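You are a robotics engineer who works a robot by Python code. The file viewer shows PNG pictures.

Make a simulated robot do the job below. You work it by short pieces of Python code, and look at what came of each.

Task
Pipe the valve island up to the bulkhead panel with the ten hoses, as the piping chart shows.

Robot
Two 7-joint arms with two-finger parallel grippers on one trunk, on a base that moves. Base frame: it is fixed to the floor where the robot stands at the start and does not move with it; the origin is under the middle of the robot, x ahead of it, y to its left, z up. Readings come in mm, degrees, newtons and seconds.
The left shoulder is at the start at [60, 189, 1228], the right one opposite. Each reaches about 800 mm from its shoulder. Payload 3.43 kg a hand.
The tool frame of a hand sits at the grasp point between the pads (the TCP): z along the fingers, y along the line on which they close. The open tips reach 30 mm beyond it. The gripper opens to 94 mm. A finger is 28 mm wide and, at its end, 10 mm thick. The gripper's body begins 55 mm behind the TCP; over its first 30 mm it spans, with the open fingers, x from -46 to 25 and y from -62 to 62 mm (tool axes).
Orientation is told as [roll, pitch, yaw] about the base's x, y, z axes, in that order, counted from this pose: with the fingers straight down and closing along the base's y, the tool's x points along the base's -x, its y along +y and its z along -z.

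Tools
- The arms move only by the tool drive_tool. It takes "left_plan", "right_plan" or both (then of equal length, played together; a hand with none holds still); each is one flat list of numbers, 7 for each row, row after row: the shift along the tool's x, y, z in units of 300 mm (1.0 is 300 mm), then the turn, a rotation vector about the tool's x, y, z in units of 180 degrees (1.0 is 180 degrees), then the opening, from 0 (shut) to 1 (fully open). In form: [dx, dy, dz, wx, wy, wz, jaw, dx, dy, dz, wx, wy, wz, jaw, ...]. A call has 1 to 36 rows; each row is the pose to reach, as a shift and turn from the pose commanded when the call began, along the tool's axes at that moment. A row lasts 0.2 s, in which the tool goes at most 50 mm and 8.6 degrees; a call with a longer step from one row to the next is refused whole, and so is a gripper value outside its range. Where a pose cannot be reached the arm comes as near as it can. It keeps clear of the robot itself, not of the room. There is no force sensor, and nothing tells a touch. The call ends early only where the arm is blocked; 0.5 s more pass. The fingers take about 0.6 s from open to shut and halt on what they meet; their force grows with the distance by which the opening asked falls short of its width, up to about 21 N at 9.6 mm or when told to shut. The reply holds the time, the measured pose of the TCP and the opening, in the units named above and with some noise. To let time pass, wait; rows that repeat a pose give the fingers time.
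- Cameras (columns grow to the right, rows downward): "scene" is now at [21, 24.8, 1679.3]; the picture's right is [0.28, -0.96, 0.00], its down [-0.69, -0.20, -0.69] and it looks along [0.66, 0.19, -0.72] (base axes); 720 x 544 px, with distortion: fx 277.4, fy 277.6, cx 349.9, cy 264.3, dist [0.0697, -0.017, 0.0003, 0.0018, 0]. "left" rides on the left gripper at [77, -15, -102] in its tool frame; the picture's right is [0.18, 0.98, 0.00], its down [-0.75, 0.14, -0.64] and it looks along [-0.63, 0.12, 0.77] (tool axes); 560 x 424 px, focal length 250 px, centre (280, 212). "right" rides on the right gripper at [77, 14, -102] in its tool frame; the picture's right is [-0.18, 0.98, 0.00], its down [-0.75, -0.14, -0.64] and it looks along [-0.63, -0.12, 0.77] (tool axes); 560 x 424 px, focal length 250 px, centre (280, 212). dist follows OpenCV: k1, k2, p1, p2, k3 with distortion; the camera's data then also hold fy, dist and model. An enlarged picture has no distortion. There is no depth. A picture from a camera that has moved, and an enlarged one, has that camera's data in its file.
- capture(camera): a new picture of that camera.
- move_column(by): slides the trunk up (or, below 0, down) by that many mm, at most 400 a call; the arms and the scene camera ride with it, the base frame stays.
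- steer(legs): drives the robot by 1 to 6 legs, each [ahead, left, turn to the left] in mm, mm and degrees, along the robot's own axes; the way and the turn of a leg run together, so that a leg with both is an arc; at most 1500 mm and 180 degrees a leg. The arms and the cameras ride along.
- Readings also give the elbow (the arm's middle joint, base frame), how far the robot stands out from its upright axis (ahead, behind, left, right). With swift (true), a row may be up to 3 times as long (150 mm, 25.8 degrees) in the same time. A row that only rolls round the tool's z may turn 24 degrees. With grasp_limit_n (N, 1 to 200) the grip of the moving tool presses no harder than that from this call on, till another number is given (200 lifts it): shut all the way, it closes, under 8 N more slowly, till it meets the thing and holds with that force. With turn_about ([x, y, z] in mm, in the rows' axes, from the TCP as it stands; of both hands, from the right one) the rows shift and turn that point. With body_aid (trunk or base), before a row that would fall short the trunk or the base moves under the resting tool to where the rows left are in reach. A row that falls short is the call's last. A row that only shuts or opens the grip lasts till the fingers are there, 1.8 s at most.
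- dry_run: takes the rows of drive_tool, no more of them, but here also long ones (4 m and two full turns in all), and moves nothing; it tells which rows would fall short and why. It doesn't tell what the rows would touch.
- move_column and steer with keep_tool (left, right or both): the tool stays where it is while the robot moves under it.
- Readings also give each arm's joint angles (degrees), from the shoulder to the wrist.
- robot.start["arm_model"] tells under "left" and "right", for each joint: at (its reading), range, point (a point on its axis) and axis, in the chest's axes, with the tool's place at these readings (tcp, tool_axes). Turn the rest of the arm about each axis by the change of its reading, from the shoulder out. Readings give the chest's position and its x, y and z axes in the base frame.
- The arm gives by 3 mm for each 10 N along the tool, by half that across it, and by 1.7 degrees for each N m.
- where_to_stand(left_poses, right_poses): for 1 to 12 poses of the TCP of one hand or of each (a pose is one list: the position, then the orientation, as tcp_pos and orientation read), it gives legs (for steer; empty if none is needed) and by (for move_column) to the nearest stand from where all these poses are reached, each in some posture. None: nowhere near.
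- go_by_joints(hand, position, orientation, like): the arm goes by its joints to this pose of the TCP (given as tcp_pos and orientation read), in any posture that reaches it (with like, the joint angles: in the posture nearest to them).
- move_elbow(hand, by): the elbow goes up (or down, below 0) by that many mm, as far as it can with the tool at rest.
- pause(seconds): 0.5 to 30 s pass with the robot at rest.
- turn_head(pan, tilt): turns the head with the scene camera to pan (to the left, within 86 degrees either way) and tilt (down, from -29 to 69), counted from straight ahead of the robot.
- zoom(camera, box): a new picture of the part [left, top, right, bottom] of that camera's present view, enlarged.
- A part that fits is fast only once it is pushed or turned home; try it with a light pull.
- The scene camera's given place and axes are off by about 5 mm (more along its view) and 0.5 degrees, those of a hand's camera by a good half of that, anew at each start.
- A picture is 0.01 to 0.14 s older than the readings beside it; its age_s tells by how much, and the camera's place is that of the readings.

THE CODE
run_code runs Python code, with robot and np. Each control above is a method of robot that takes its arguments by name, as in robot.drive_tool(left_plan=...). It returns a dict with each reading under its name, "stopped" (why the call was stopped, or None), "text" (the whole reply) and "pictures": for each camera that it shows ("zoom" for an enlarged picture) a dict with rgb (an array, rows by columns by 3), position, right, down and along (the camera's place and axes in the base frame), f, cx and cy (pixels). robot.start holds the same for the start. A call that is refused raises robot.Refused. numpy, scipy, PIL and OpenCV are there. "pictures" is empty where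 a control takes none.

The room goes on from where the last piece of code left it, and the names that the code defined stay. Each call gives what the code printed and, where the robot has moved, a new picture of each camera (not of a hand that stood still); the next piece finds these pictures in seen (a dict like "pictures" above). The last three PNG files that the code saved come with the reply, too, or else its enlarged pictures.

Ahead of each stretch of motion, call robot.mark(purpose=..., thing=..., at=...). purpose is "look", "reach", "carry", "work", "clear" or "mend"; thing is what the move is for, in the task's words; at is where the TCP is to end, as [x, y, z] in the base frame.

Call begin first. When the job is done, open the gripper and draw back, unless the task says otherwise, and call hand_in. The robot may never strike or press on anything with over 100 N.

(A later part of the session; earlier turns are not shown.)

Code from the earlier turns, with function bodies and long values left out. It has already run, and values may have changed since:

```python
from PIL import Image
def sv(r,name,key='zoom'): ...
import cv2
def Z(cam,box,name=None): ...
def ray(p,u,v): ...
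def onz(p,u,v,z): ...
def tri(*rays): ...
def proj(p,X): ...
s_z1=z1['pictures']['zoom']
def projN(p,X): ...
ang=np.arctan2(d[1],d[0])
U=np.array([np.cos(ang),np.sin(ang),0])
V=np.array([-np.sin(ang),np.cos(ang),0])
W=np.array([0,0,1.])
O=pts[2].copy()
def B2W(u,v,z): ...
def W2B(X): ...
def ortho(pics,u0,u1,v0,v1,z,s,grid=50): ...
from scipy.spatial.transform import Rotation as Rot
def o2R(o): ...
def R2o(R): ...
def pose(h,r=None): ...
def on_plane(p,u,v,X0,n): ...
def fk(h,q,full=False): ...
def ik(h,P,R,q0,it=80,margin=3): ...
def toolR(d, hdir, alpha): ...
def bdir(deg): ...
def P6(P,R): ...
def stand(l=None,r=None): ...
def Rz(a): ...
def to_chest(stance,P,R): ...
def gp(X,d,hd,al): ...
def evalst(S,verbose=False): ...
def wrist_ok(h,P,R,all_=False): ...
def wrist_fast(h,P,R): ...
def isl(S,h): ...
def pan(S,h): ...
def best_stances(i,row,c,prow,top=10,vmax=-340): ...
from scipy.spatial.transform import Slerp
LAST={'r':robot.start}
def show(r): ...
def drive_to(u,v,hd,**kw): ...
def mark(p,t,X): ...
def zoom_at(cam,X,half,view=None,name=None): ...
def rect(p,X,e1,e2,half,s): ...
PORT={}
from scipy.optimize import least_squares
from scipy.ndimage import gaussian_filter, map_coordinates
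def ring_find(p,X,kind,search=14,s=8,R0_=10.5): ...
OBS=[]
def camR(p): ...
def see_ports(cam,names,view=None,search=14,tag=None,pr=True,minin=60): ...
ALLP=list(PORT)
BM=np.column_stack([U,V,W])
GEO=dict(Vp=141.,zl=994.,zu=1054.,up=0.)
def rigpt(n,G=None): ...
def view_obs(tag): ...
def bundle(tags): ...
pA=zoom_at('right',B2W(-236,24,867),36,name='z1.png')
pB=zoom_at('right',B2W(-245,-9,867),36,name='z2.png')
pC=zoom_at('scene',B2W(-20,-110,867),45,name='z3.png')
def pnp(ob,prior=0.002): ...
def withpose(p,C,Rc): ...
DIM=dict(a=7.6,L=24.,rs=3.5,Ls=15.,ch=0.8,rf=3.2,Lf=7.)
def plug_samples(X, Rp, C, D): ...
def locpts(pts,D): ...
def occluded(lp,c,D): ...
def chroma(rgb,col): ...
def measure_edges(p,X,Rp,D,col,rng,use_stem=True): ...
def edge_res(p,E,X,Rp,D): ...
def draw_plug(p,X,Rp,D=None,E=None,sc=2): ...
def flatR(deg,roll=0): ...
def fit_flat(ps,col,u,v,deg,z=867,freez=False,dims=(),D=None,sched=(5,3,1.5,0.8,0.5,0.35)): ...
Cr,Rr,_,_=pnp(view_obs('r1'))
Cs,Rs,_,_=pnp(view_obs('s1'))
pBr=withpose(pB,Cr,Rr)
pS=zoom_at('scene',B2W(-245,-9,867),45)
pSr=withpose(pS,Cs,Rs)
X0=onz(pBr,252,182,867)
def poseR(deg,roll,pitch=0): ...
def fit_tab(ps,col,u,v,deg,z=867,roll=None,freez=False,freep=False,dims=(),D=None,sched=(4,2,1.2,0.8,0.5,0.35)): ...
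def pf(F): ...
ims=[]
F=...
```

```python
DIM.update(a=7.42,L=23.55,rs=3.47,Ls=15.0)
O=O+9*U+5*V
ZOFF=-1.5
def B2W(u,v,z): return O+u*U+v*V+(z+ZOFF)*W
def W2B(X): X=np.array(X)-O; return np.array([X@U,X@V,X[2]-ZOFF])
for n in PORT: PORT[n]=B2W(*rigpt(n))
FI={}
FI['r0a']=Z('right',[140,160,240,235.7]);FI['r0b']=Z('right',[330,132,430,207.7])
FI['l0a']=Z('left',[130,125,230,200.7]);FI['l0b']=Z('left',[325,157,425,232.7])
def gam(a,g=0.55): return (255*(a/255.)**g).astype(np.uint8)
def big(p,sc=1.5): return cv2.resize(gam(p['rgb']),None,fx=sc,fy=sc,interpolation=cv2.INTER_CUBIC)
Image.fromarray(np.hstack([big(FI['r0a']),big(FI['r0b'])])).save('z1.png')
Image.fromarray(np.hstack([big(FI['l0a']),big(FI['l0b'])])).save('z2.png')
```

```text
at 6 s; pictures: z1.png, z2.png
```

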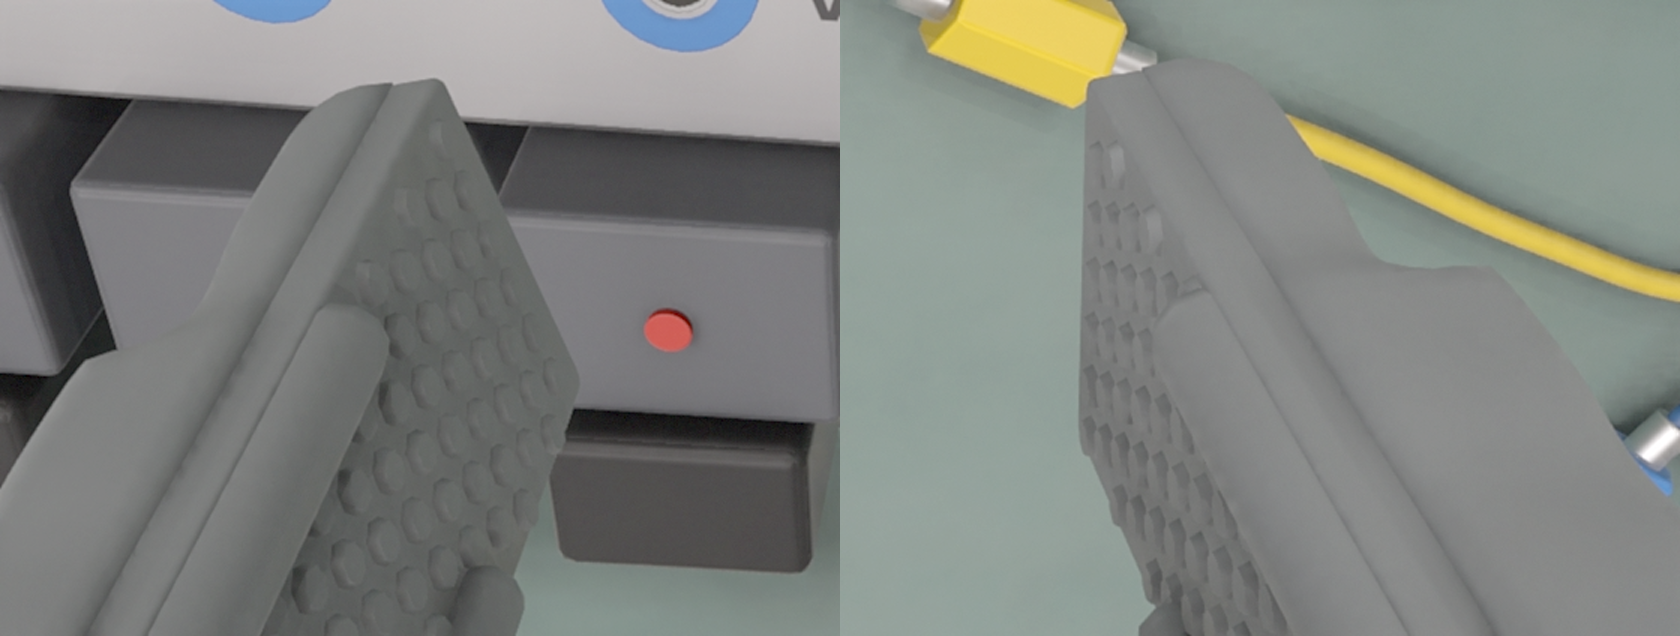

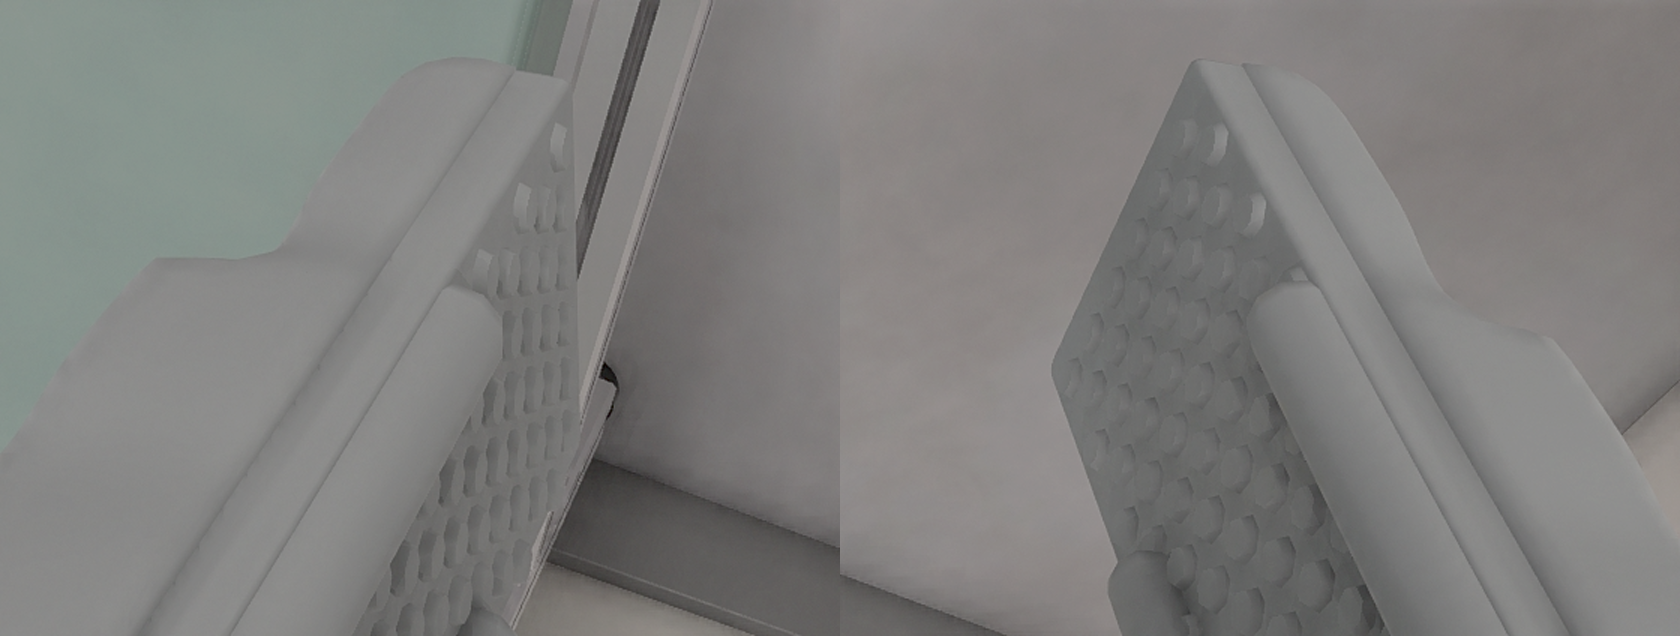

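```python
def nomRc(h):
    s=1 if h=='left' else -1
    al=np.array([-0.6313,0.1178*s,0.7665]);al/=np.linalg.norm(al)
    rt=np.array([0.1835*s,0.983,0.]);rt-=al*(rt@al);rt/=np.linalg.norm(rt)
    return np.column_stack([rt,np.cross(al,rt),al])
CRT={h:nomRc(h) for h in('left','right')}
FC={'right':[('r0a',441,79,1,-1),('r0a',581,384,-1,-1),('r0b',247,82,1,1),('r0b',239,445,-1,1)],
    'left':[('l0a',567,78,1,-1),('l0a',583,440,-1,-1),('l0b',354,60,1,1),('l0b',211,368,-1,1)]}
def fres(x,hw=None):
    out=[]
    for k,h in enumerate(['left','right']):
        t=x[3*k:3*k+3]
        for nm,u,v,sx,sy in FC[h]:
            p=FI[nm];X=CRT[h].T@(np.array([sx*(hw or x[7]),sy*(47.1+x[6]),30])-t)
            out+=[X[0]/X[2]*p['f']+p['cx']-((u+.5)/1.5-.5),X[1]/X[2]*p['f']+p['cy']-((v+.5)/1.5-.5)]
    return np.array(out)
for hw in (14,13.5,13):
    s=least_squares(fres,[77,-15,-102,77,14,-102,0,14],kwargs=dict(hw=hw));print(hw,s.x,s.fun)
```

```text
14 [  75.85  -14.96 -100.68   79.47   16.61  -99.87    1.49   14.  ] [ 2.33 -0.04 -2.23  2.18  0.23 -2.77 -0.7   0.81 -0.84  3.92  1.32  3.32 -0.7  -0.51  0.44 -6.6 ]
13.5 [ 73.14 -14.42 -96.01  76.63  16.01 -95.23  -0.25  14.  ] [ 2.33 -0.04 -2.23  2.18  0.23 -2.77 -0.7   0.81 -0.84  3.92  1.32  3.32 -0.7  -0.51  0.44 -6.6 ]
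13 [ 70.43 -13.89 -91.34  73.79  15.42 -90.59  -1.98  14.  ] [ 2.33 -0.04 -2.23  2.18  0.23 -2.77 -0.7   0.81 -0.84  3.92  1.32  3.32 -0.7  -0.51  0.44 -6.6 ]
at 6 s; pictures: none, as the robot has not moved
```

```python
CT={'left':np.array([75.6,-14.9,-100.3]),'right':np.array([79.2,16.5,-99.5])}
ZT=863.8;ZP=871.3
def curB(h):
    P,R=pose(h,LAST['r']);return W2B(P),BM.T@R
def bd(deg): return np.array([np.cos(np.radians(deg)),np.sin(np.radians(deg)),0])
def grasp_pose(X,deg,al,m=1.0,c=0.8,lift=0):
    d=bd(deg);R=toolR(d,W,al);cf=R@np.array([-14,0,30.]);cl=R@np.array([14,0,30.])
    return np.array(X,float)+d*(-m-cf@d)+W*(-(7.5-c)-cl[2]+lift),R
def densify(wps,vmax,wmax,round_=0):
    Ps=np.array([w[0] for w in wps]);Rs=Rot.from_matrix([w[1] for w in wps]);Js=np.array([w[2] for w in wps])
    vs=[(w[3] if len(w)>3 else vmax) for w in wps[1:]]
    seg=np.maximum(np.linalg.norm(np.diff(Ps,axis=0),axis=1)/vs,np.degrees((Rs[1:]*Rs[:-1].inv()).magnitude())/wmax)
    seg=np.maximum(seg,1e-3);T=np.r_[0,np.cumsum(seg)]
    def at(t):
        t=np.clip(t,0,T[-1]);return np.array([np.interp(t,T,Ps[:,k]) for k in range(3)]),Slerp(T,Rs)(t),np.interp(t,T,Js)
    def at2(t):
        w=min(round_,t,T[-1]-t)
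        if w<=1e-6: p,r,j=at(t);return p,r.as_matrix(),j
        A=[at(t+s*w) for s in(-.66,0,.66)]
        return np.mean([a[0] for a in A],0),Rot.concatenate([a[1] for a in A]).mean().as_matrix(),A[1][2]
    return T[-1],at2
JAW={'left':1.,'right':1.}
def plan(L=None,R=None,vmax=45,wmax=8.0,round_=1.0,nmin=1,sync=True,base=None):
    f={}
    for h,w in(('left',L),('right',R)):
        if w:
            P0,R0_=(base or {}).get(h) or curB(h);f[h]=(P0,R0_)+densify([(P0,R0_,JAW[h])]+list(w),vmax,wmax,round_)
    n=max(nmin,max(int(np.ceil(v[2]-1e-6)) for v in f.values()));out={}
    for h,(P0,R0_,T,at) in f.items():
        nn=n if sync else max(1,int(np.ceil(T-1e-6)))
        out[h]=[(P0,R0_,JAW[h])]+[at(T*min(1,(i+1)/nn)) for i in range(n)]
    return out
def rows_of(seq):
    P0,R0_=seq[0][:2];o=[]
    for P,R,j in seq[1:]: o+=list(R0_.T@(P-P0)/300)+list(Rot.from_matrix(R0_.T@R).as_rotvec()/np.pi)+[float(np.clip(j,0,1))]
    return [float(x) for x in o]
def dry(pl):
    n=len(next(iter(pl.values())))-1;idx=list(range(n+1)) if n<=36 else sorted(set(np.round(np.linspace(0,n,37)).astype(int)))
    r=robot.dry_run(**{h+'_plan':rows_of([s[i] for i in idx]) for h,s in pl.items()});print('dry',n,'rows:',r['text']);return r
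LOG=[]
def run(pl,quiet=False,**kw):
    n=len(next(iter(pl.values())))-1;i=0
    while i<n:
        k=min(36,n-i)
        r=robot.drive_tool(**{h+'_plan':rows_of(s[i:i+k+1]) for h,s in pl.items()},**kw);LAST['r']=r;LOG.append(r)
        for h,s in pl.items(): JAW[h]=s[i+k][2]
        i+=k
        if r['stopped']: print('STOPPED',r['text']);break
    if not quiet:
        show(r)
        for h,s in pl.items():
            P,R=curB(h);print('  err',h,P-s[-1][0],np.degrees(Rot.from_matrix(R@s[-1][1].T).as_rotvec()))
    return r
pCs=withpose(pC,Cs,Rs);X0=onz(pCs,343,280,ZP);print(X0)
F=fit_tab([pCs],'b',X0[0],X0[1],168,z=ZP);pf(F);H1a=F
TR=tri(ray(s_z1,480,25),ray(seen['scene'],631,218));print('chart TR',W2B(TR[0]),TR[1])
BL=W2B(onz(s_z1,252,533,862));BR=W2B(onz(s_z1,531,329,862));print(BL,BR,W2B(TR[0])-BR+BL)
Pg,Rg=grasp_pose(H1a['X'],H1a['deg'],-67,lift=40)
pl=plan(R=[(Pg+np.array([-30,0,70]),Rg,0.4),(Pg,Rg,0.32)]);dry(pl)
```

```text
[ -34.   -112.95  871.3 ]
X [ -33.94 -112.74  871.3 ] deg 168.2 roll 32.6 pitch 0.0 med 0.050 [162] score 90
chart TR [ 608.8     1.95 1117.71] [0.15, 0.15]
[ 168.41 -135.26  863.5 ] [ 587.36 -154.35  863.5 ] [ 189.85   21.04 1117.71]
dry 11 rows: right hand would fall short: row 5, 6, 7, 8, 9, 10, 11 (row 5: the arm would meet the robot's body; short by 17.0 mm and 7.0 degrees; the last pose is in reach with the trunk moved by 50.0 mm; with body_aid the robot looks for a place from which the rows are in reach)
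at 6 s; pictures: scene
```

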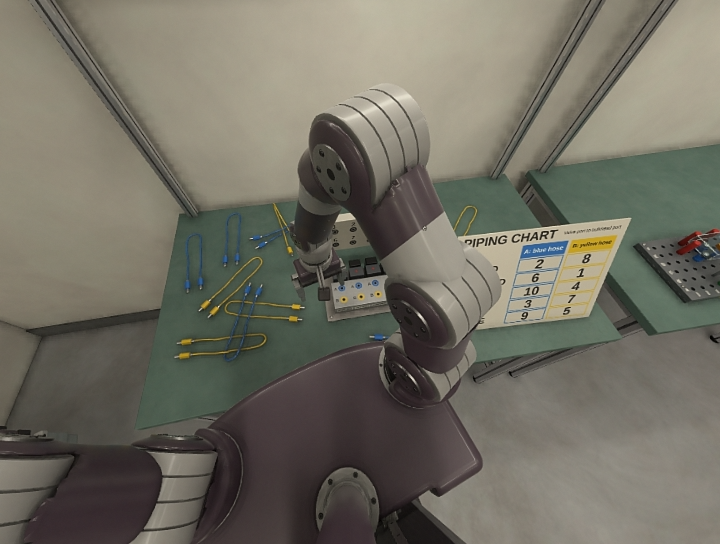

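```python
def stanceB():
    r=LAST['r'];x,y,t=r['robot x, y, heading'];b=W2B([x,y,0]);return (b[0],b[1],t-np.degrees(ang),r['chest position'][2])
def chestB(S,P,R): Rc=Rz(S[2]);return Rc.T@(np.array(P)-np.array([S[0],S[1],S[3]-ZOFF])),Rc.T@R
def emul(S,P,R):
    p,r_=chestB(S,P,R);S0=stanceB();Rc=Rz(S0[2]);return Rc@p+np.array([S0[0],S0[1],S0[3]-ZOFF]),Rc@r_
def ride(S,P,R):
    p,r_=chestB(stanceB(),P,R);Rc=Rz(S[2]);return Rc@p+np.array([S[0],S[1],S[3]-ZOFF]),Rc@r_
EV=np.array([0,1.,0]);EU=np.array([1.,0,0])
def hold_pose(X,d,hd,al,m=1.0,c=0.8):
    R=toolR(d,hd,al);d=np.array(d,float);hd=np.array(hd,float);cf=R@np.array([-14,0,30.]);cl=R@np.array([14,0,30.])
    return np.array(X,float)+d*(-m-cf@d)+hd*(-(7.5-c)-cl@hd),R
def isl_pose(n,al=-75,yaw=90,back=0): return hold_pose(rigpt(n)+back*W,-W,bd(yaw+180),al)
def pan_pose(n,al=-67,back=0): return hold_pose(rigpt(n)-back*EV,EV,W,al)
def marg(S,h,PR): return wrist_fast(h,*chestB(S,*PR))
def search(items,us,vs,hs,zs=(1230,),top=10):
    res=[]
    for u in us:
      for v in vs:
        for hd in hs:
          for cz in zs:
            S=(u,v,hd,cz);ms=[]
            for h,PR in items:
                ms.append(marg(S,h,PR)[0])
                if ms[-1]<0: break
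            else: res.append((min(ms),S,ms))
    res.sort(key=lambda x:-x[0])
    for m_,S,ms in res[:top]: print(int(m_),S,[int(x) for x in ms])
    return res
H1b=dict(X=np.array([-42,-150,ZP]),deg=168)
it=[('left',isl_pose('A5')),('right',pan_pose('P9')),('right',grasp_pose(H1a['X'],168,-67)),('left',grasp_pose(H1b['X'],168,-75))]
res=search(it,range(-200,1,25),range(-500,-410,25),range(85,121,10),(1150,1230,1290),15)
```

```text
23 (-100, -500, 95, 1290) [23, 44, 51, 23]
23 (-100, -425, 115, 1290) [23, 44, 37, 23]
22 (-75, -500, 105, 1290) [22, 48, 49, 23]
22 (-100, -450, 105, 1290) [22, 53, 42, 22]
22 (-100, -450, 105, 1230) [22, 47, 37, 23]
22 (-100, -425, 115, 1230) [22, 38, 30, 22]
22 (-75, -475, 85, 1150) [22, 27, 38, 22]
22 (-75, -425, 105, 1150) [24, 36, 23, 22]
22 (-75, -450, 95, 1150) [22, 35, 30, 22]
22 (-100, -500, 95, 1230) [23, 39, 46, 22]
22 (-50, -500, 95, 1150) [22, 28, 38, 22]
22 (-125, -500, 85, 1230) [22, 33, 52, 22]
21 (-50, -425, 105, 1150) [21, 38, 23, 23]
21 (-100, -475, 85, 1150) [24, 28, 38, 21]
21 (-75, -500, 85, 1150) [21, 23, 43, 23]
at 6 s; pictures: none, as the robot has not moved
```

```python
mark('reach','blue hose in front of the valve island',B2W(*Pg))
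r=drive_to(-100,-465,100)
Pl,Rl=grasp_pose(H1b['X'],168,-75,lift=40)
Pl0,Rl0=curB('left')
def yawR(R,deg): return Rz(deg)@R
print(np.degrees(np.arctan2(Rl0[1,0],Rl0[0,0])),np.degrees(np.arctan2(Rl[1,0],Rl[0,0])))
Lst=np.array([-250,-170,1010.])
for nm,w in [('short',[(Lst,Rl,0.32)]),]:
    pl=plan(L=w,R=[(Pg+np.array([-10,0,50]),Rg,0.4),(Pg,Rg,0.32)]);dry(pl)
print(marg(stanceB(),'left',(Lst,Rl)),marg(stanceB(),'left',(Pl,Rl)))
pl=plan(L=[(Lst,Rl,0.32),(Pl,Rl,0.32)]);dry(pl)
```

```text
left B [-632.87 -313.9  1023.1 ] o [-0.1, 0.0, 68.3] w 94.2 q [ 60.  22.  28. 103.   0.  27. -60.]
right B [ -53.44 -118.27 1050.1 ] o [-0.1, 0.0, 68.3] w 94.2 q [-17.  11.  24. 122.  -0.  22.  17.]
base [-103.8  -462.06] 99.8 chest z 1228.2 t 7.2 stopped None
-80.30124824138494 -11.999999999999998
dry 11 rows: every row is in reach
(np.float64(29.0), array([-31.31,  11.  ,  39.04, 115.92, -42.78,  22.08, 140.45])) (np.float64(20.527490420691066), array([-60.51,  59.  ,  -2.1 ,  99.94, -20.9 ,  34.47, 147.16]))
dry 15 rows: left hand would fall short: row 12, 13, 14, 15 (row 12: the arm would meet the other arm; short by 32.0 mm and 0.0 degrees; the last pose is in reach with the trunk moved by 50.0 mm; with body_aid the robot looks for a place from which the rows are in reach)
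at 7 s; pictures: scene, right, left
```

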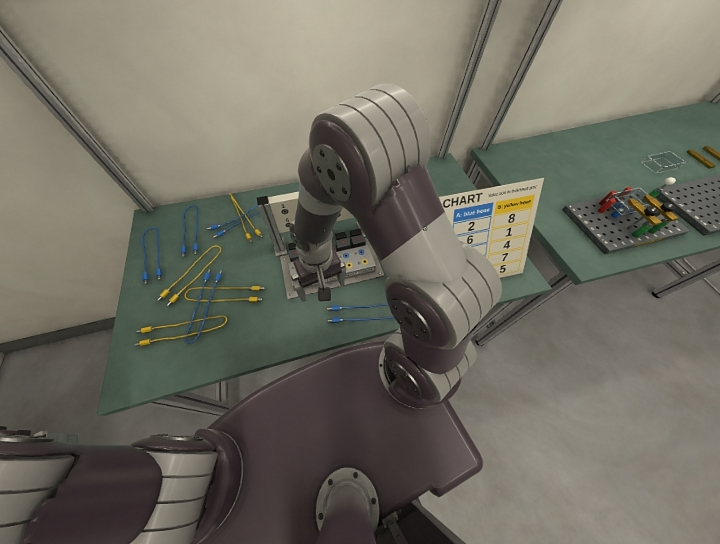

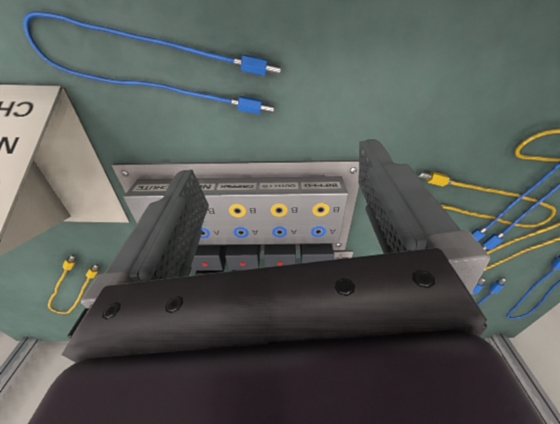

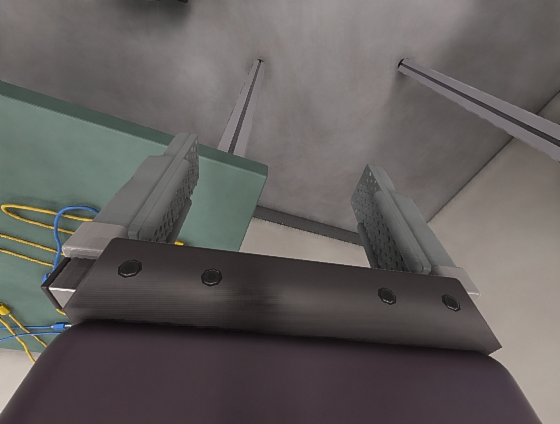

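```python
CTN={'left':np.array([77.,-15,-102]),'right':np.array([77.,14,-102])}
TAG=[0];HIST=[]
def tool_of(h,C,Rc,ct=None):
    R=Rc@CRT[h].T;return C-R@(CT[h] if ct is None else ct),R
def rv(R): return np.degrees(Rot.from_matrix(R).as_rotvec())
def locate(h,names=None,search=8,pr=False,minin=60,verbose=True):
    TAG[0]+=1;t='%s%d'%(h[0],TAG[0]+10);view=robot.capture(camera=h)['pictures'][h]
    o=see_ports(h,names or ALLP,view,search,t,pr,minin);ob=view_obs(t)
    Cg,Rg_=W2B(view['position']),BM.T@camR(view)
    if len(ob)<3:
        print('locate',h,'only',list(o));return dict(C=None,view=view,ob=ob,Cg=Cg,Rg=Rg_)
    C,Rc,a,rms=pnp(ob);out=dict(C=C,R=Rc,view=view,ob=ob,Cg=Cg,Rg=Rg_,rms=rms)
    if h!='scene':
        P,R=tool_of(h,C,Rc);Pr,Rr_=curB(h);Pc,Rc_=tool_of(h,Cg,Rg_,CTN[h]);out.update(P=P,Rt=R)
        HIST.append((h,P,R,Pr,Rr_,Pc,Rc_,stanceB()))
        if verbose: print(h,list(o),'rms %.3f'%rms,'TCP',P,'| -reading',P-Pr,rv(R@Rr_.T),'| -camgiven',P-Pc,rv(R@Rc_.T))
    elif verbose: print(h,list(o),'rms %.3f'%rms,a[:3],np.degrees(a[3:]/500))
    return out
def zoomB(cam,X,halfmm,loc,name=None):
    v=withpose(loc['view'],loc['C'],loc['R']);dep=(X-v['position'])@v['along'];h=v['rgb'].shape[0]
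    p=zoom_at(cam,np.array(X,float),min(h/2-1,max(h/12,v['f']*halfmm/dep)),v,name);return withpose(p,loc['C'],loc['R'])
lr=locate('right');ls=locate('scene')
for Hh in (H1a,H1b):
    p=zoomB('right',Hh['X']-8*bd(168),30,lr);p2=zoomB('scene',Hh['X'],30,ls)
    F=fit_tab([p,p2],'b',Hh['X'][0],Hh['X'][1],168,z=ZP,freez=True);pf(F);Hh.update(F)
Image.fromarray(draw_plug(p,F['X'],F['R'],None,F['E'][0])).save('z1.png')
```

```text
right ['A1', 'B1', 'A2', 'B2', 'A3', 'B3', 'A4'] rms 0.004 TCP [ -53.35 -117.54 1051.39] | -reading [0.08 0.74 1.29] [-0.13  0.09 -0.02] | -camgiven [1.16 0.43 1.69] [-0.05  0.11  0.  ]
scene ['P1', 'P6', 'A4', 'B4', 'A5', 'B5'] rms 0.004 [ 1.42  1.88 -3.42] [ 0.15 -0.15 -0.12]
X [ -34.12 -112.78  871.74] deg 168.3 roll 30.6 pitch 0.0 med 0.050 [166, 153] score 194
X [ -41.74 -149.87  870.85] deg 168.4 roll 29.7 pitch 0.0 med 0.048 [162, 155] score 187
at 7 s; pictures: z1.png
```

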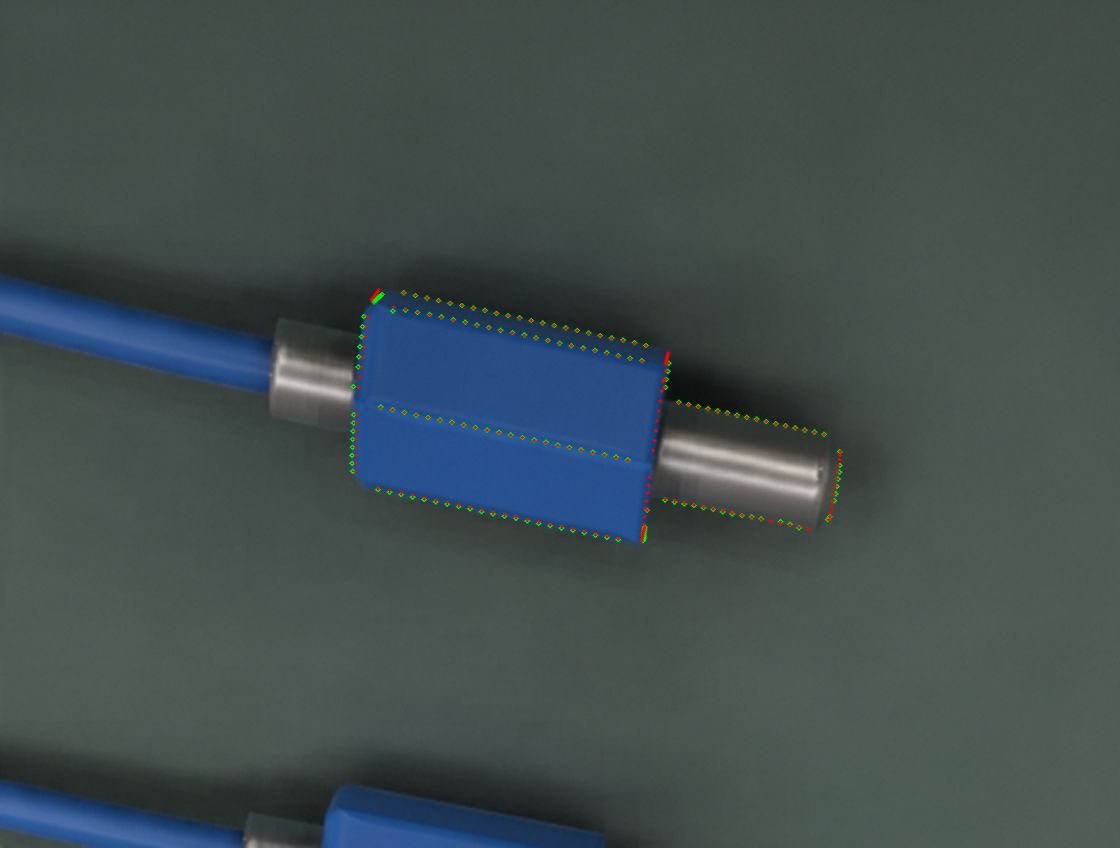

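```python
for Hh in (H1a,H1b): Hh['X'][2]=ZP
Pg,Rg=grasp_pose(H1a['X'],H1a['deg'],-67,lift=25)
Pl,Rl=grasp_pose(H1b['X'],H1b['deg'],-75,lift=25)
pl=plan(L=[(Lst,Rl,0.32)],R=[(Pg+np.array([-5,0,45]),Rg,0.4),(Pg,Rg,0.32,25)])
mark('reach','blue hose, panel-end plug',B2W(*Pg))
r=run(pl)
```

```text
left B [-251.2  -169.51 1010.3 ] o [0.1, -15.0, 137.0] w 30.2 q [-31.  -2.  57. 104. -33.  28. 130.]
right B [  -8.76 -116.43  923.2 ] o [0.1, -23.0, 136.8] w 30.4 q [   9.   -7.   91.   83.   71.   24. -146.]
base [-103.86 -461.97] 99.8 chest z 1224.5 t 10.8 stopped None
  err left [-1.2   0.49  0.3 ] [-0.09  0.02  0.05]
  err right [0.3  1.56 0.51] [-0.09  0.02 -0.02]
at 11 s; pictures: scene, right, left
```

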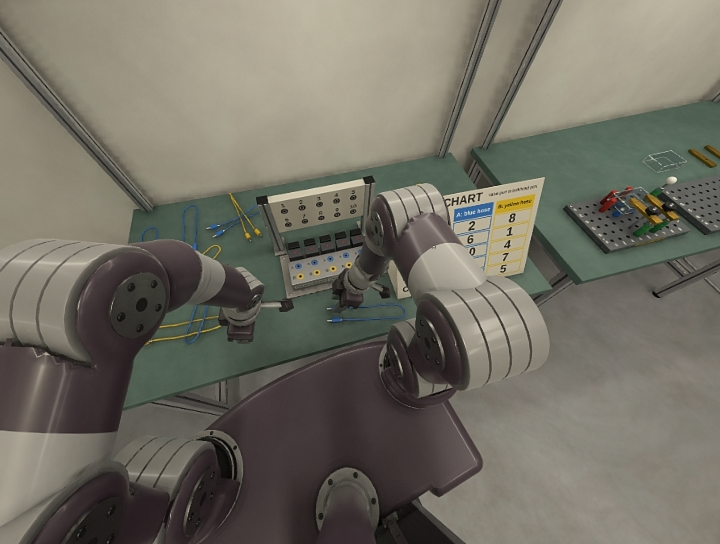

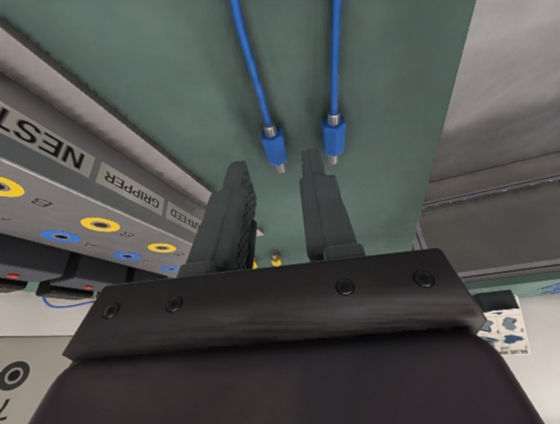

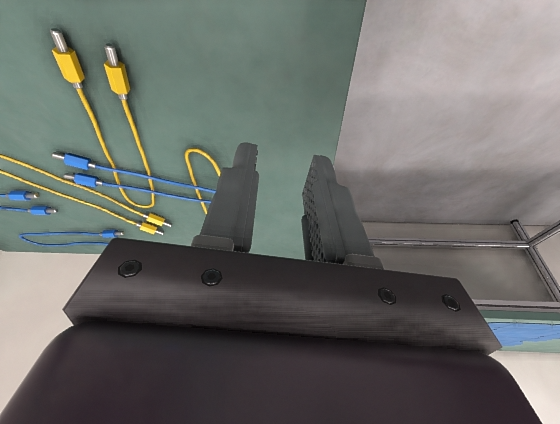

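```python
lr=locate('right',pr=True)
p=zoomB('right',H1a['X']-8*bd(168),22,lr)
F=fit_tab([p],'b',H1a['X'][0],H1a['X'][1],168,z=ZP,roll=30,freez=True,freep=True);pf(F)
Image.fromarray(draw_plug(p,F['X'],F['R'],None,F['E'][0])).save('z1.png')
FI['r1']=Z('right',[215,140,335,230.9]);FI['l1']=Z('left',[222,133,342,223.9])
Image.fromarray(np.hstack([big(FI['r1']),big(FI['l1'])])).save('z2.png')
for h,nm in(('right','r1'),('left','l1')):
    p=FI[nm];w=LAST['r'][h+'_width']
    for sx in(1,-1):
        for sy in(-1,1):
            X=CRT[h].T@(np.array([sx*13.9,sy*(w/2+1.3),30])-CT[h]);print(h,sx,sy,(np.array([X[0]/X[2]*p['f']+p['cx'],X[1]/X[2]*p['f']+p['cy']])+.5)*1.5-.5+[840*(h=='left'),0])
```

```text
A1 B [-106.22   43.18  910.  ] off [-2.22  5.18  0.  ] r 10.84 70
A2 B [-53.49  43.15 910.  ] off [-1.49  5.15  0.  ] r 10.72 91
B2 B [-53.45   4.91 910.  ] off [-1.45  4.91  0.  ] r 10.73 83
P7 B [-50.71 140.94 994.23] off [1.29 0.   0.43] r 10.29 95
A3 B [ -0.99  43.1  910.  ] off [-0.99  5.1   0.  ] r 10.72 102
B3 B [ -0.94   4.86 910.  ] off [-0.94  4.86  0.  ] r 10.67 92
right ['A1', 'A2', 'B2', 'P7', 'A3', 'B3'] rms 0.009 TCP [  -9.89 -117.77  924.59] | -reading [-1.14 -1.35  1.39] [-0.02 -0.07 -0.06] | -camgiven [-0.66 -1.06  2.52] [ 0.03 -0.08 -0.17]
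X [ -33.4  -113.03  872.22] deg 168.2 roll 30.4 pitch -1.7 med 0.015 [164] score 142
right 1 -1 [207.18 148.57]
right 1 1 [604.37  80.92]
right -1 -1 [289.18 413.46]
right -1 1 [644.28 359.84]
left 1 -1 [1084.88   80.98]
left 1 1 [1485.15  150.43]
left -1 -1 [1045.87  368.68]
left -1 1 [1403.2   423.57]
at 11 s; pictures: z1.png, z2.png
```

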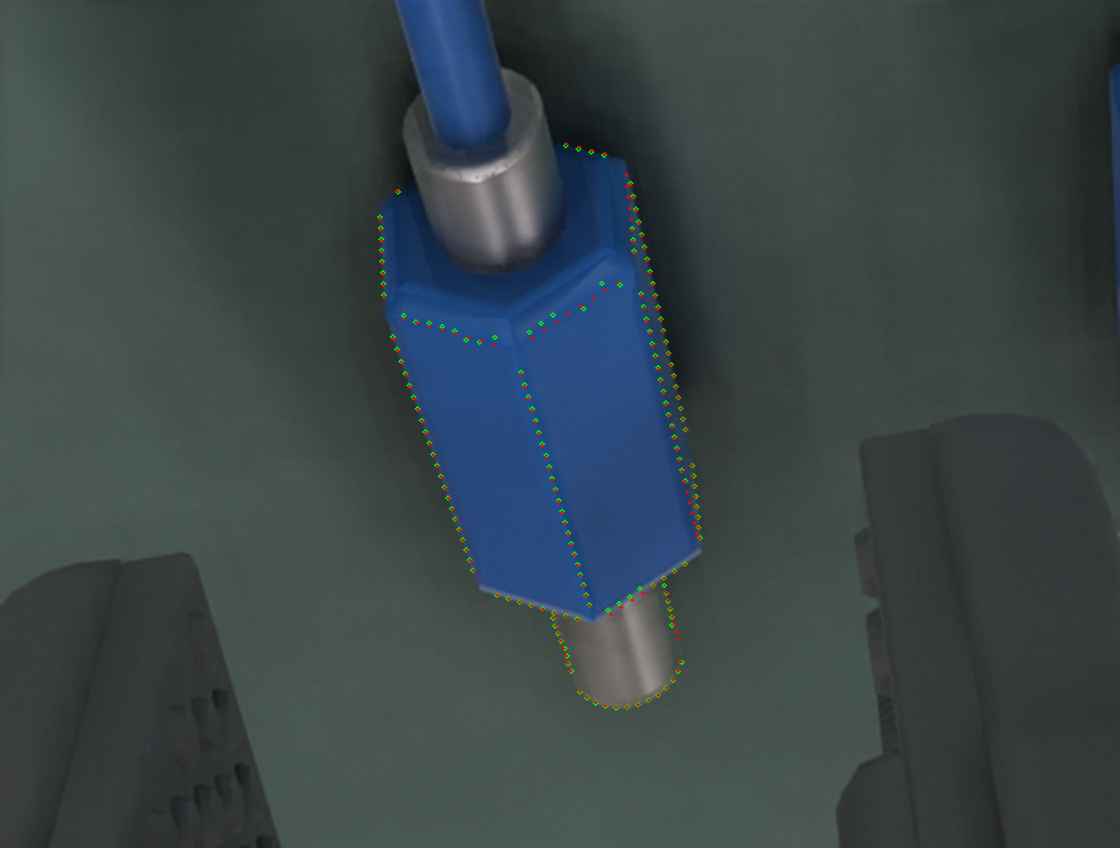

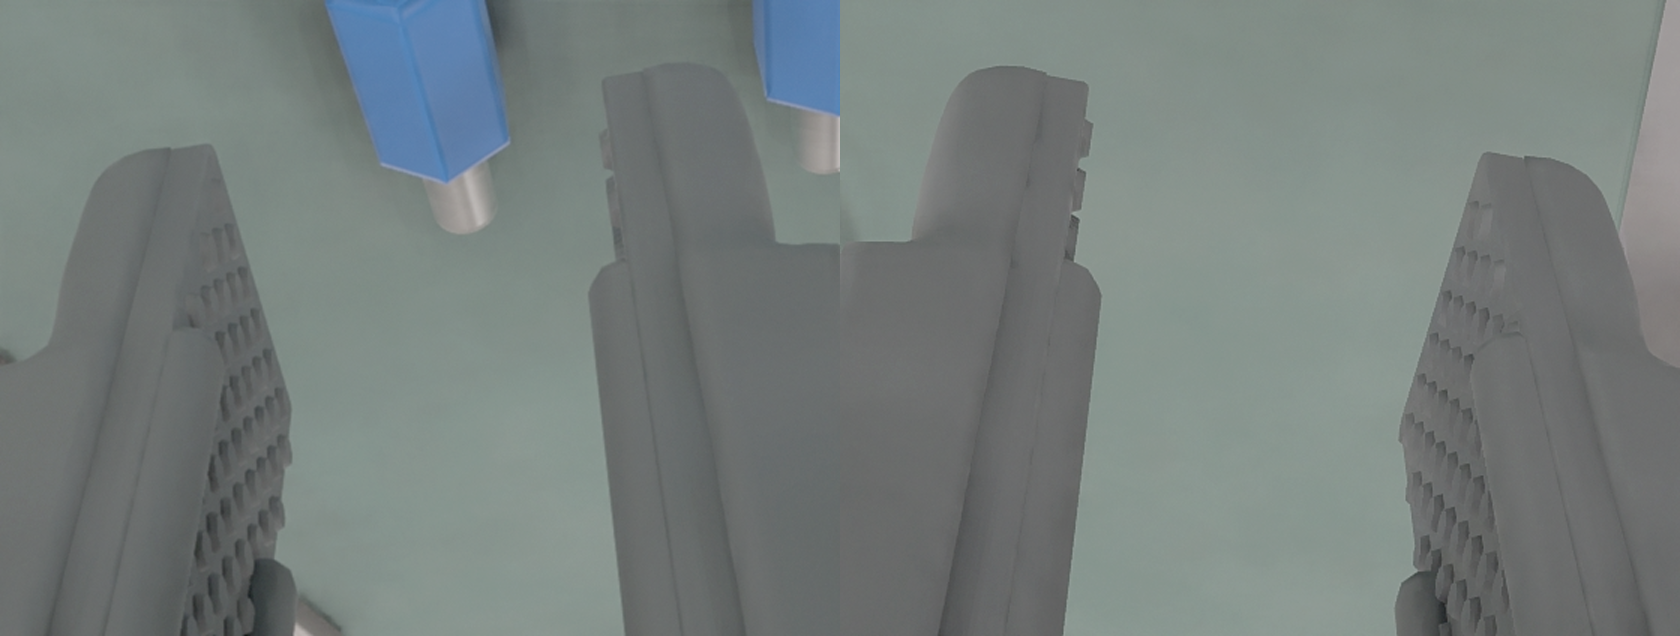

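```python
FC2={'right':[(a+(94.2,)) for a in FC['right']]+[('r1',213,144,1,-1,30.3),('r1',291,408,-1,-1,30.3),('r1',602,78,1,1,30.3)],
     'left':[(a+(94.2,)) for a in FC['left']]+[('l1',248,82,1,-1,30.3),('l1',644,152,1,1,30.3),('l1',563,420,-1,1,30.3)]}
def fres2(x):
    out=[]
    for k,h in enumerate(['left','right']):
        t=x[3*k:3*k+3];Rc=Rot.from_rotvec(np.radians(x[8+3*k:11+3*k])).as_matrix()@CRT[h]
        for nm,u,v,sx,sy,w in FC2[h]:
            p=FI[nm];X=Rc.T@(np.array([sx*x[7],sy*(w/2+x[6]),30])-t)
            out+=[X[0]/X[2]*p['f']+p['cx']-((u+.5)/1.5-.5),X[1]/X[2]*p['f']+p['cy']-((v+.5)/1.5-.5)]
    return np.r_[out,x[8:]/0.2]
s=least_squares(fres2,np.r_[77,-15,-102,77,14,-102,0,14,np.zeros(6)],loss='soft_l1');print(s.x,s.fun)
CT['left']=s.x[:3];CT['right']=s.x[3:6]
for k,h in enumerate(['left','right']): CRT[h]=Rot.from_rotvec(np.radians(s.x[8+3*k:11+3*k])).as_matrix()@nomRc(h)
DIM.update(a=7.5,L=23.,a2=6.6,L2=24.,rs=3.5,Ls=15.,ch=0.8,rf=3.5,Lf=7.5)
def plug_samples(X,Rp,C,D):
    c=Rp.T@(C-X);a=D['a'];L=D['L'];pts=[];tan=[];kind=[];ez=np.array([0,0,1.])
    vs=[np.array([np.cos(k*np.pi/3),np.sin(k*np.pi/3),0]) for k in range(6)]
    fn=[np.array([np.cos((k+.5)*np.pi/3),np.sin((k+.5)*np.pi/3),0]) for k in range(6)]
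    vis=[(c-a*vs[k])@fn[k]>0 for k in range(6)]
    vc=[(c-a*vs[k]+L*ez)@(fn[k]*(D['L2']-L)-ez*.866*(a-D['a2']))>0 for k in range(6)]
    visF=c[2]>0;visR=c[2]<-D['L2']
    for k in range(6):
        if vis[k] or vis[k-1]:
            for t in np.linspace(.06,.94,22): pts.append(('h',vs[k],t));tan.append(ez);kind.append('in' if vis[k] and vis[k-1] else 'sil')
        for v1,v2,ty,zt in((vis[k],visF,'h',0),(vis[k],vc[k],'h',1),(vc[k],visR,'c',1)):
            if (v1 or v2) and not (v1 and v2 and zt==1):
                for t in np.linspace(.15,.85,8):
                    pts.append((ty,vs[k]*(1-t)+vs[(k+1)%6]*t,zt));tan.append(vs[(k+1)%6]-vs[k]);kind.append('in' if v1 and v2 else 'sil')
    ph=np.arctan2(c[1],c[0]);dl=np.arccos(D['rs']/np.hypot(c[0],c[1]))
    for sg in(1,-1):
        e=np.array([np.cos(ph+sg*dl),np.sin(ph+sg*dl),0])
        for t in np.linspace(.1,.95,16): pts.append(('s',e,t));tan.append(ez);kind.append('stem')
    for an in np.linspace(-1.2,1.2,13):
        e=np.array([np.cos(ph+an),np.sin(ph+an),0]);tg=np.array([-e[1],e[0],0])
        if c[2]<D['Ls']:
            steep=np.hypot(c[0],c[1])*np.cos(an)>(D['Ls']-c[2])
            pts.append(('t' if steep else 's',e,1.));tan.append(tg);kind.append('tip')
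        else: pts.append(('t',-e,1.));tan.append(tg);kind.append('tip')
    return pts,np.array(tan),np.array(kind)
def locpts(pts,D):
    ty=np.array([p[0] for p in pts]);e=np.array([p[1] for p in pts]);t=np.array([p[2] for p in pts],float)
    r=np.select([ty=='h',ty=='c',ty=='s'],[D['a'],D['a2'],D['rs']],D['rs']-D['ch'])
    z=np.select([ty=='h',ty=='c',ty=='s'],[-D['L']*t,-D['L2']*t,(D['Ls']-D['ch'])*t],D['Ls'])
    o=e*r[:,None];o[:,2]=z;return o
p_near=zoomB('right',H1a['X']-8*bd(168),22,lr);ls=locate('scene');p_s=zoomB('scene',H1a['X'],30,ls)
pb_near=zoomB('right',H1b['X']-8*bd(168),22,lr)
F=fit_tab([p_near],'b',H1a['X'][0],H1a['X'][1],168,z=ZP,roll=30,freez=True,freep=True);pf(F)
F=fit_tab([p_near,withpose(pC,Cs,Rs)],'b',H1a['X'][0],H1a['X'][1],168,z=ZP,roll=30,freez=True,freep=True,dims=('a','L','L2','a2','rs','Ls'),sched=(1.2,.8,.5,.5,.35));pf(F);print(F['D'])
Image.fromarray(draw_plug(p_near,F['X'],F['R'],F['D'],F['E'][0])).save('z1.png')
F2=fit_tab([pBr,pSr],'y',-248.3,-21.7,-16.2,z=ZP,roll=27,freez=True,freep=True,dims=('a','L','L2','a2','rs','Ls'),sched=(1.2,.8,.5,.5,.35));pf(F2);print(F2['D'])
```

```text
[ 75.31 -14.73 -99.12  78.18  15.94 -98.8    0.94  13.73   0.09  -0.14  -0.05   0.     0.14  -0.3 ] [ 3.52  0.27 -1.32  0.05  0.36 -1.19 -0.15  0.15  0.11  0.01 -0.16 -0.49 -0.69  1.81  0.06 -0.03  0.15 -1.19  0.26  0.04  0.14 -7.79 -1.09  0.46  0.02  1.08
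  0.    1.36  0.43 -0.72 -0.27  0.02  0.68 -1.49]
scene ['A1', 'B1', 'P1', 'P6', 'A2', 'B2', 'P2', 'P7', 'A3', 'B3', 'P3', 'P8', 'A4', 'B4', 'P4', 'P9', 'P5', 'P10'] rms 0.005 [ 1.48  2.22 -2.85] [ 0.1  -0.16 -0.14]
X [ -33.9  -112.84  871.7 ] deg 168.3 roll 30.1 pitch -0.8 med 0.014 [144] score 133
X [ -34.11 -112.81  871.69] deg 168.5 roll 30.4 pitch 0.8 med 0.037 [146, 167] score 212
{'a': np.float64(7.483853263529311), 'L': np.float64(22.868611500765105), 'rs': np.float64(3.4283147486395245), 'Ls': np.float64(14.38852979136238), 'ch': 0.8, 'rf': 3.5, 'Lf': 7.5, 'a2': np.float64(7.181279217875543), 'L2': np.float64(23.678392014098574)}
X [-248.33  -21.7   871.54] deg -16.0 roll 29.7 pitch -1.0 med 0.039 [184, 180] score 250
{'a': np.float64(7.4650985381134225), 'L': np.float64(22.69121550186147), 'rs': np.float64(3.4649191773471464), 'Ls': np.float64(15.057839998819837), 'ch': 0.8, 'rf': 3.5, 'Lf': 7.5, 'a2': np.float64(5.899887928850994), 'L2': np.float64(24.06154172289369)}
at 11 s; pictures: z1.png
```

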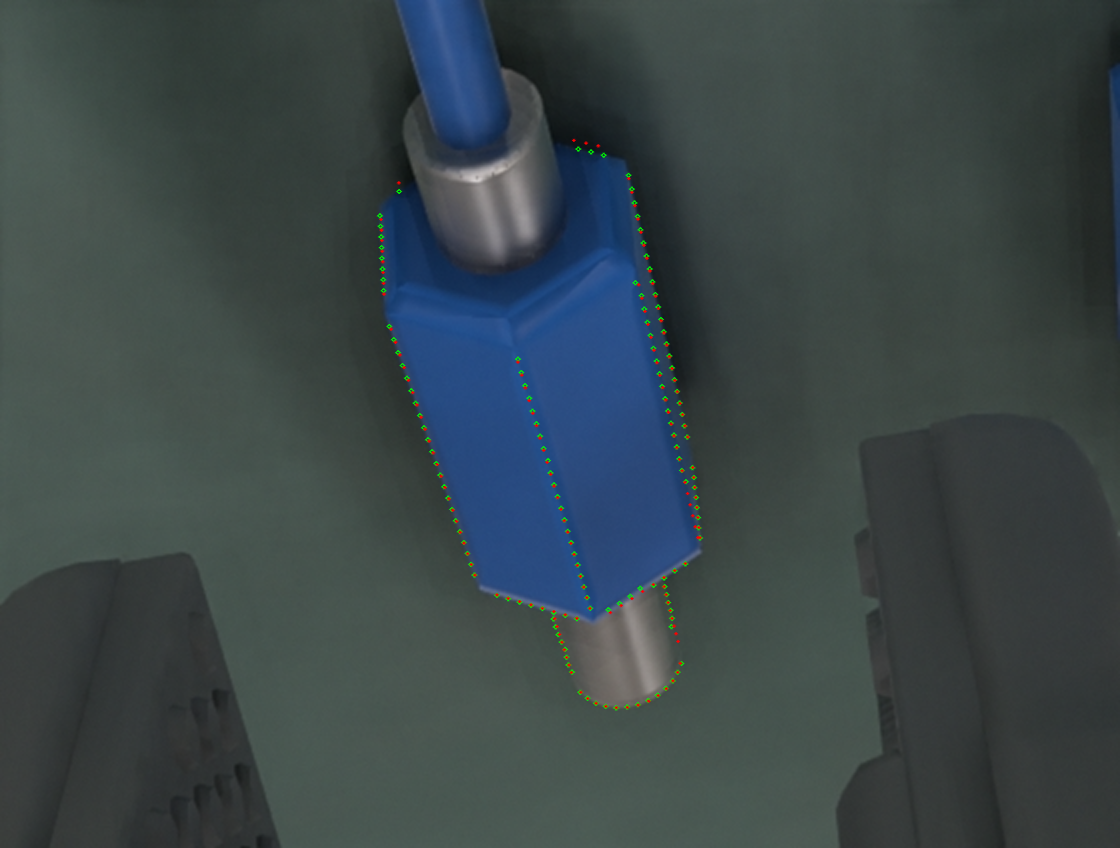

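```python
ZP=871.5
DIM.update(a2=6.3,L=22.9)
F=fit_tab([p_near],'b',H1a['X'][0],H1a['X'][1],168,z=ZP,roll=30,dims=('a','L','rs','Ls'),sched=(1.2,.8,.5,.5,.35));pf(F);print(F['D'])
Fb=fit_tab([pb_near],'b',H1b['X'][0],H1b['X'][1],168,z=ZP,roll=30,dims=('a','L','rs','Ls'),sched=(1.2,.8,.5,.5,.35));pf(Fb);print(Fb['D'])
def grasp_pose(X,deg,al,m=1.0,c=0.8,lift=0):
    d=bd(deg);R=toolR(d,W,al);cf=R@np.array([-14,0,30.]);cl=R@np.array([14,0,30.])
    return np.array(X,float)+d*(-m-cf@d)+W*(-(7.7-c)-cl[2]+lift),R
H1a['X']=F['X'];H1a['deg']=F['deg']
Pn,Rn=tool_of('right',lr['C'],lr['R'])
Pg,Rg=grasp_pose(H1a['X'],H1a['deg'],-67,m=1.0,c=1.0);print(Pn,Pg,rv(Rg@Rn.T))
pl=plan(R=[(Pg+8*W,Rg,0.32,18),(Pg,Rg,0.32,8)],base={'right':(Pn,Rn)},round_=0)
r=run(pl)
lr=locate('right')
print(lr.get('P',0)-Pg)
p=zoomB('right',H1a['X']-8*bd(168),22,lr,'z1.png')
```

```text
X [ -34.26 -112.74  871.5 ] deg 168.4 roll 30.2 pitch 0.0 med 0.009 [146] score 139
{'a': np.float64(7.509840744311687), 'L': np.float64(23.05356713704514), 'rs': np.float64(3.4644712513992038), 'Ls': np.float64(14.63074691054129), 'ch': 0.8, 'rf': 3.5, 'Lf': 7.5, 'a2': 6.3, 'L2': 24.0}
X [ -42.03 -150.02  871.5 ] deg 168.4 roll 26.2 pitch 0.0 med 0.020 [151] score 121
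{'a': np.float64(7.383789187766805), 'L': np.float64(23.444255431197067), 'rs': np.float64(3.5136080888624996), 'Ls': np.float64(14.438639267158456), 'ch': 0.8, 'rf': 3.5, 'Lf': 7.5, 'a2': 6.3, 'L2': 24.0}
[  -8.81 -118.16  925.06] [  -9.18 -117.89  897.89] [ 0.2  -0.11  0.5 ]
left B [-251.05 -169.18 1010.5 ] o [0.1, -15.0, 137.0] w 30.2 q [-31.  -2.  57. 104. -33.  28. 130.]
right B [ -10.07 -117.34  895.8 ] o [-0.4, -23.0, 137.6] w 30.4 q [   8.   -2.   94.   76.   77.   23. -152.]
base [-103.91 -461.89] 99.8 chest z 1225.7 t 11.8 stopped None
  err right [-0.89  0.54 -2.09] [ 0.36 -0.07  0.44]
locate right only ['A3', 'B3']
[   9.18  117.89 -897.89]
Traceback (most recent call last):
  File "code32", line 16, in <module>
    p=zoomB('right',H1a['X']-8*bd(168),22,lr,'z1.png')
  File "code28", line 21, in zoomB
    v=withpose(loc['view'],loc['C'],loc['R']);dep=(X-v['position'])@v['along'];h=v['rgb'].shape[0]
                                    ~~~^^^^^
KeyError: 'R'
at 12 s; pictures: scene, right, 215_zoom.png, 216_zoom.png, 217_zoom.png
```

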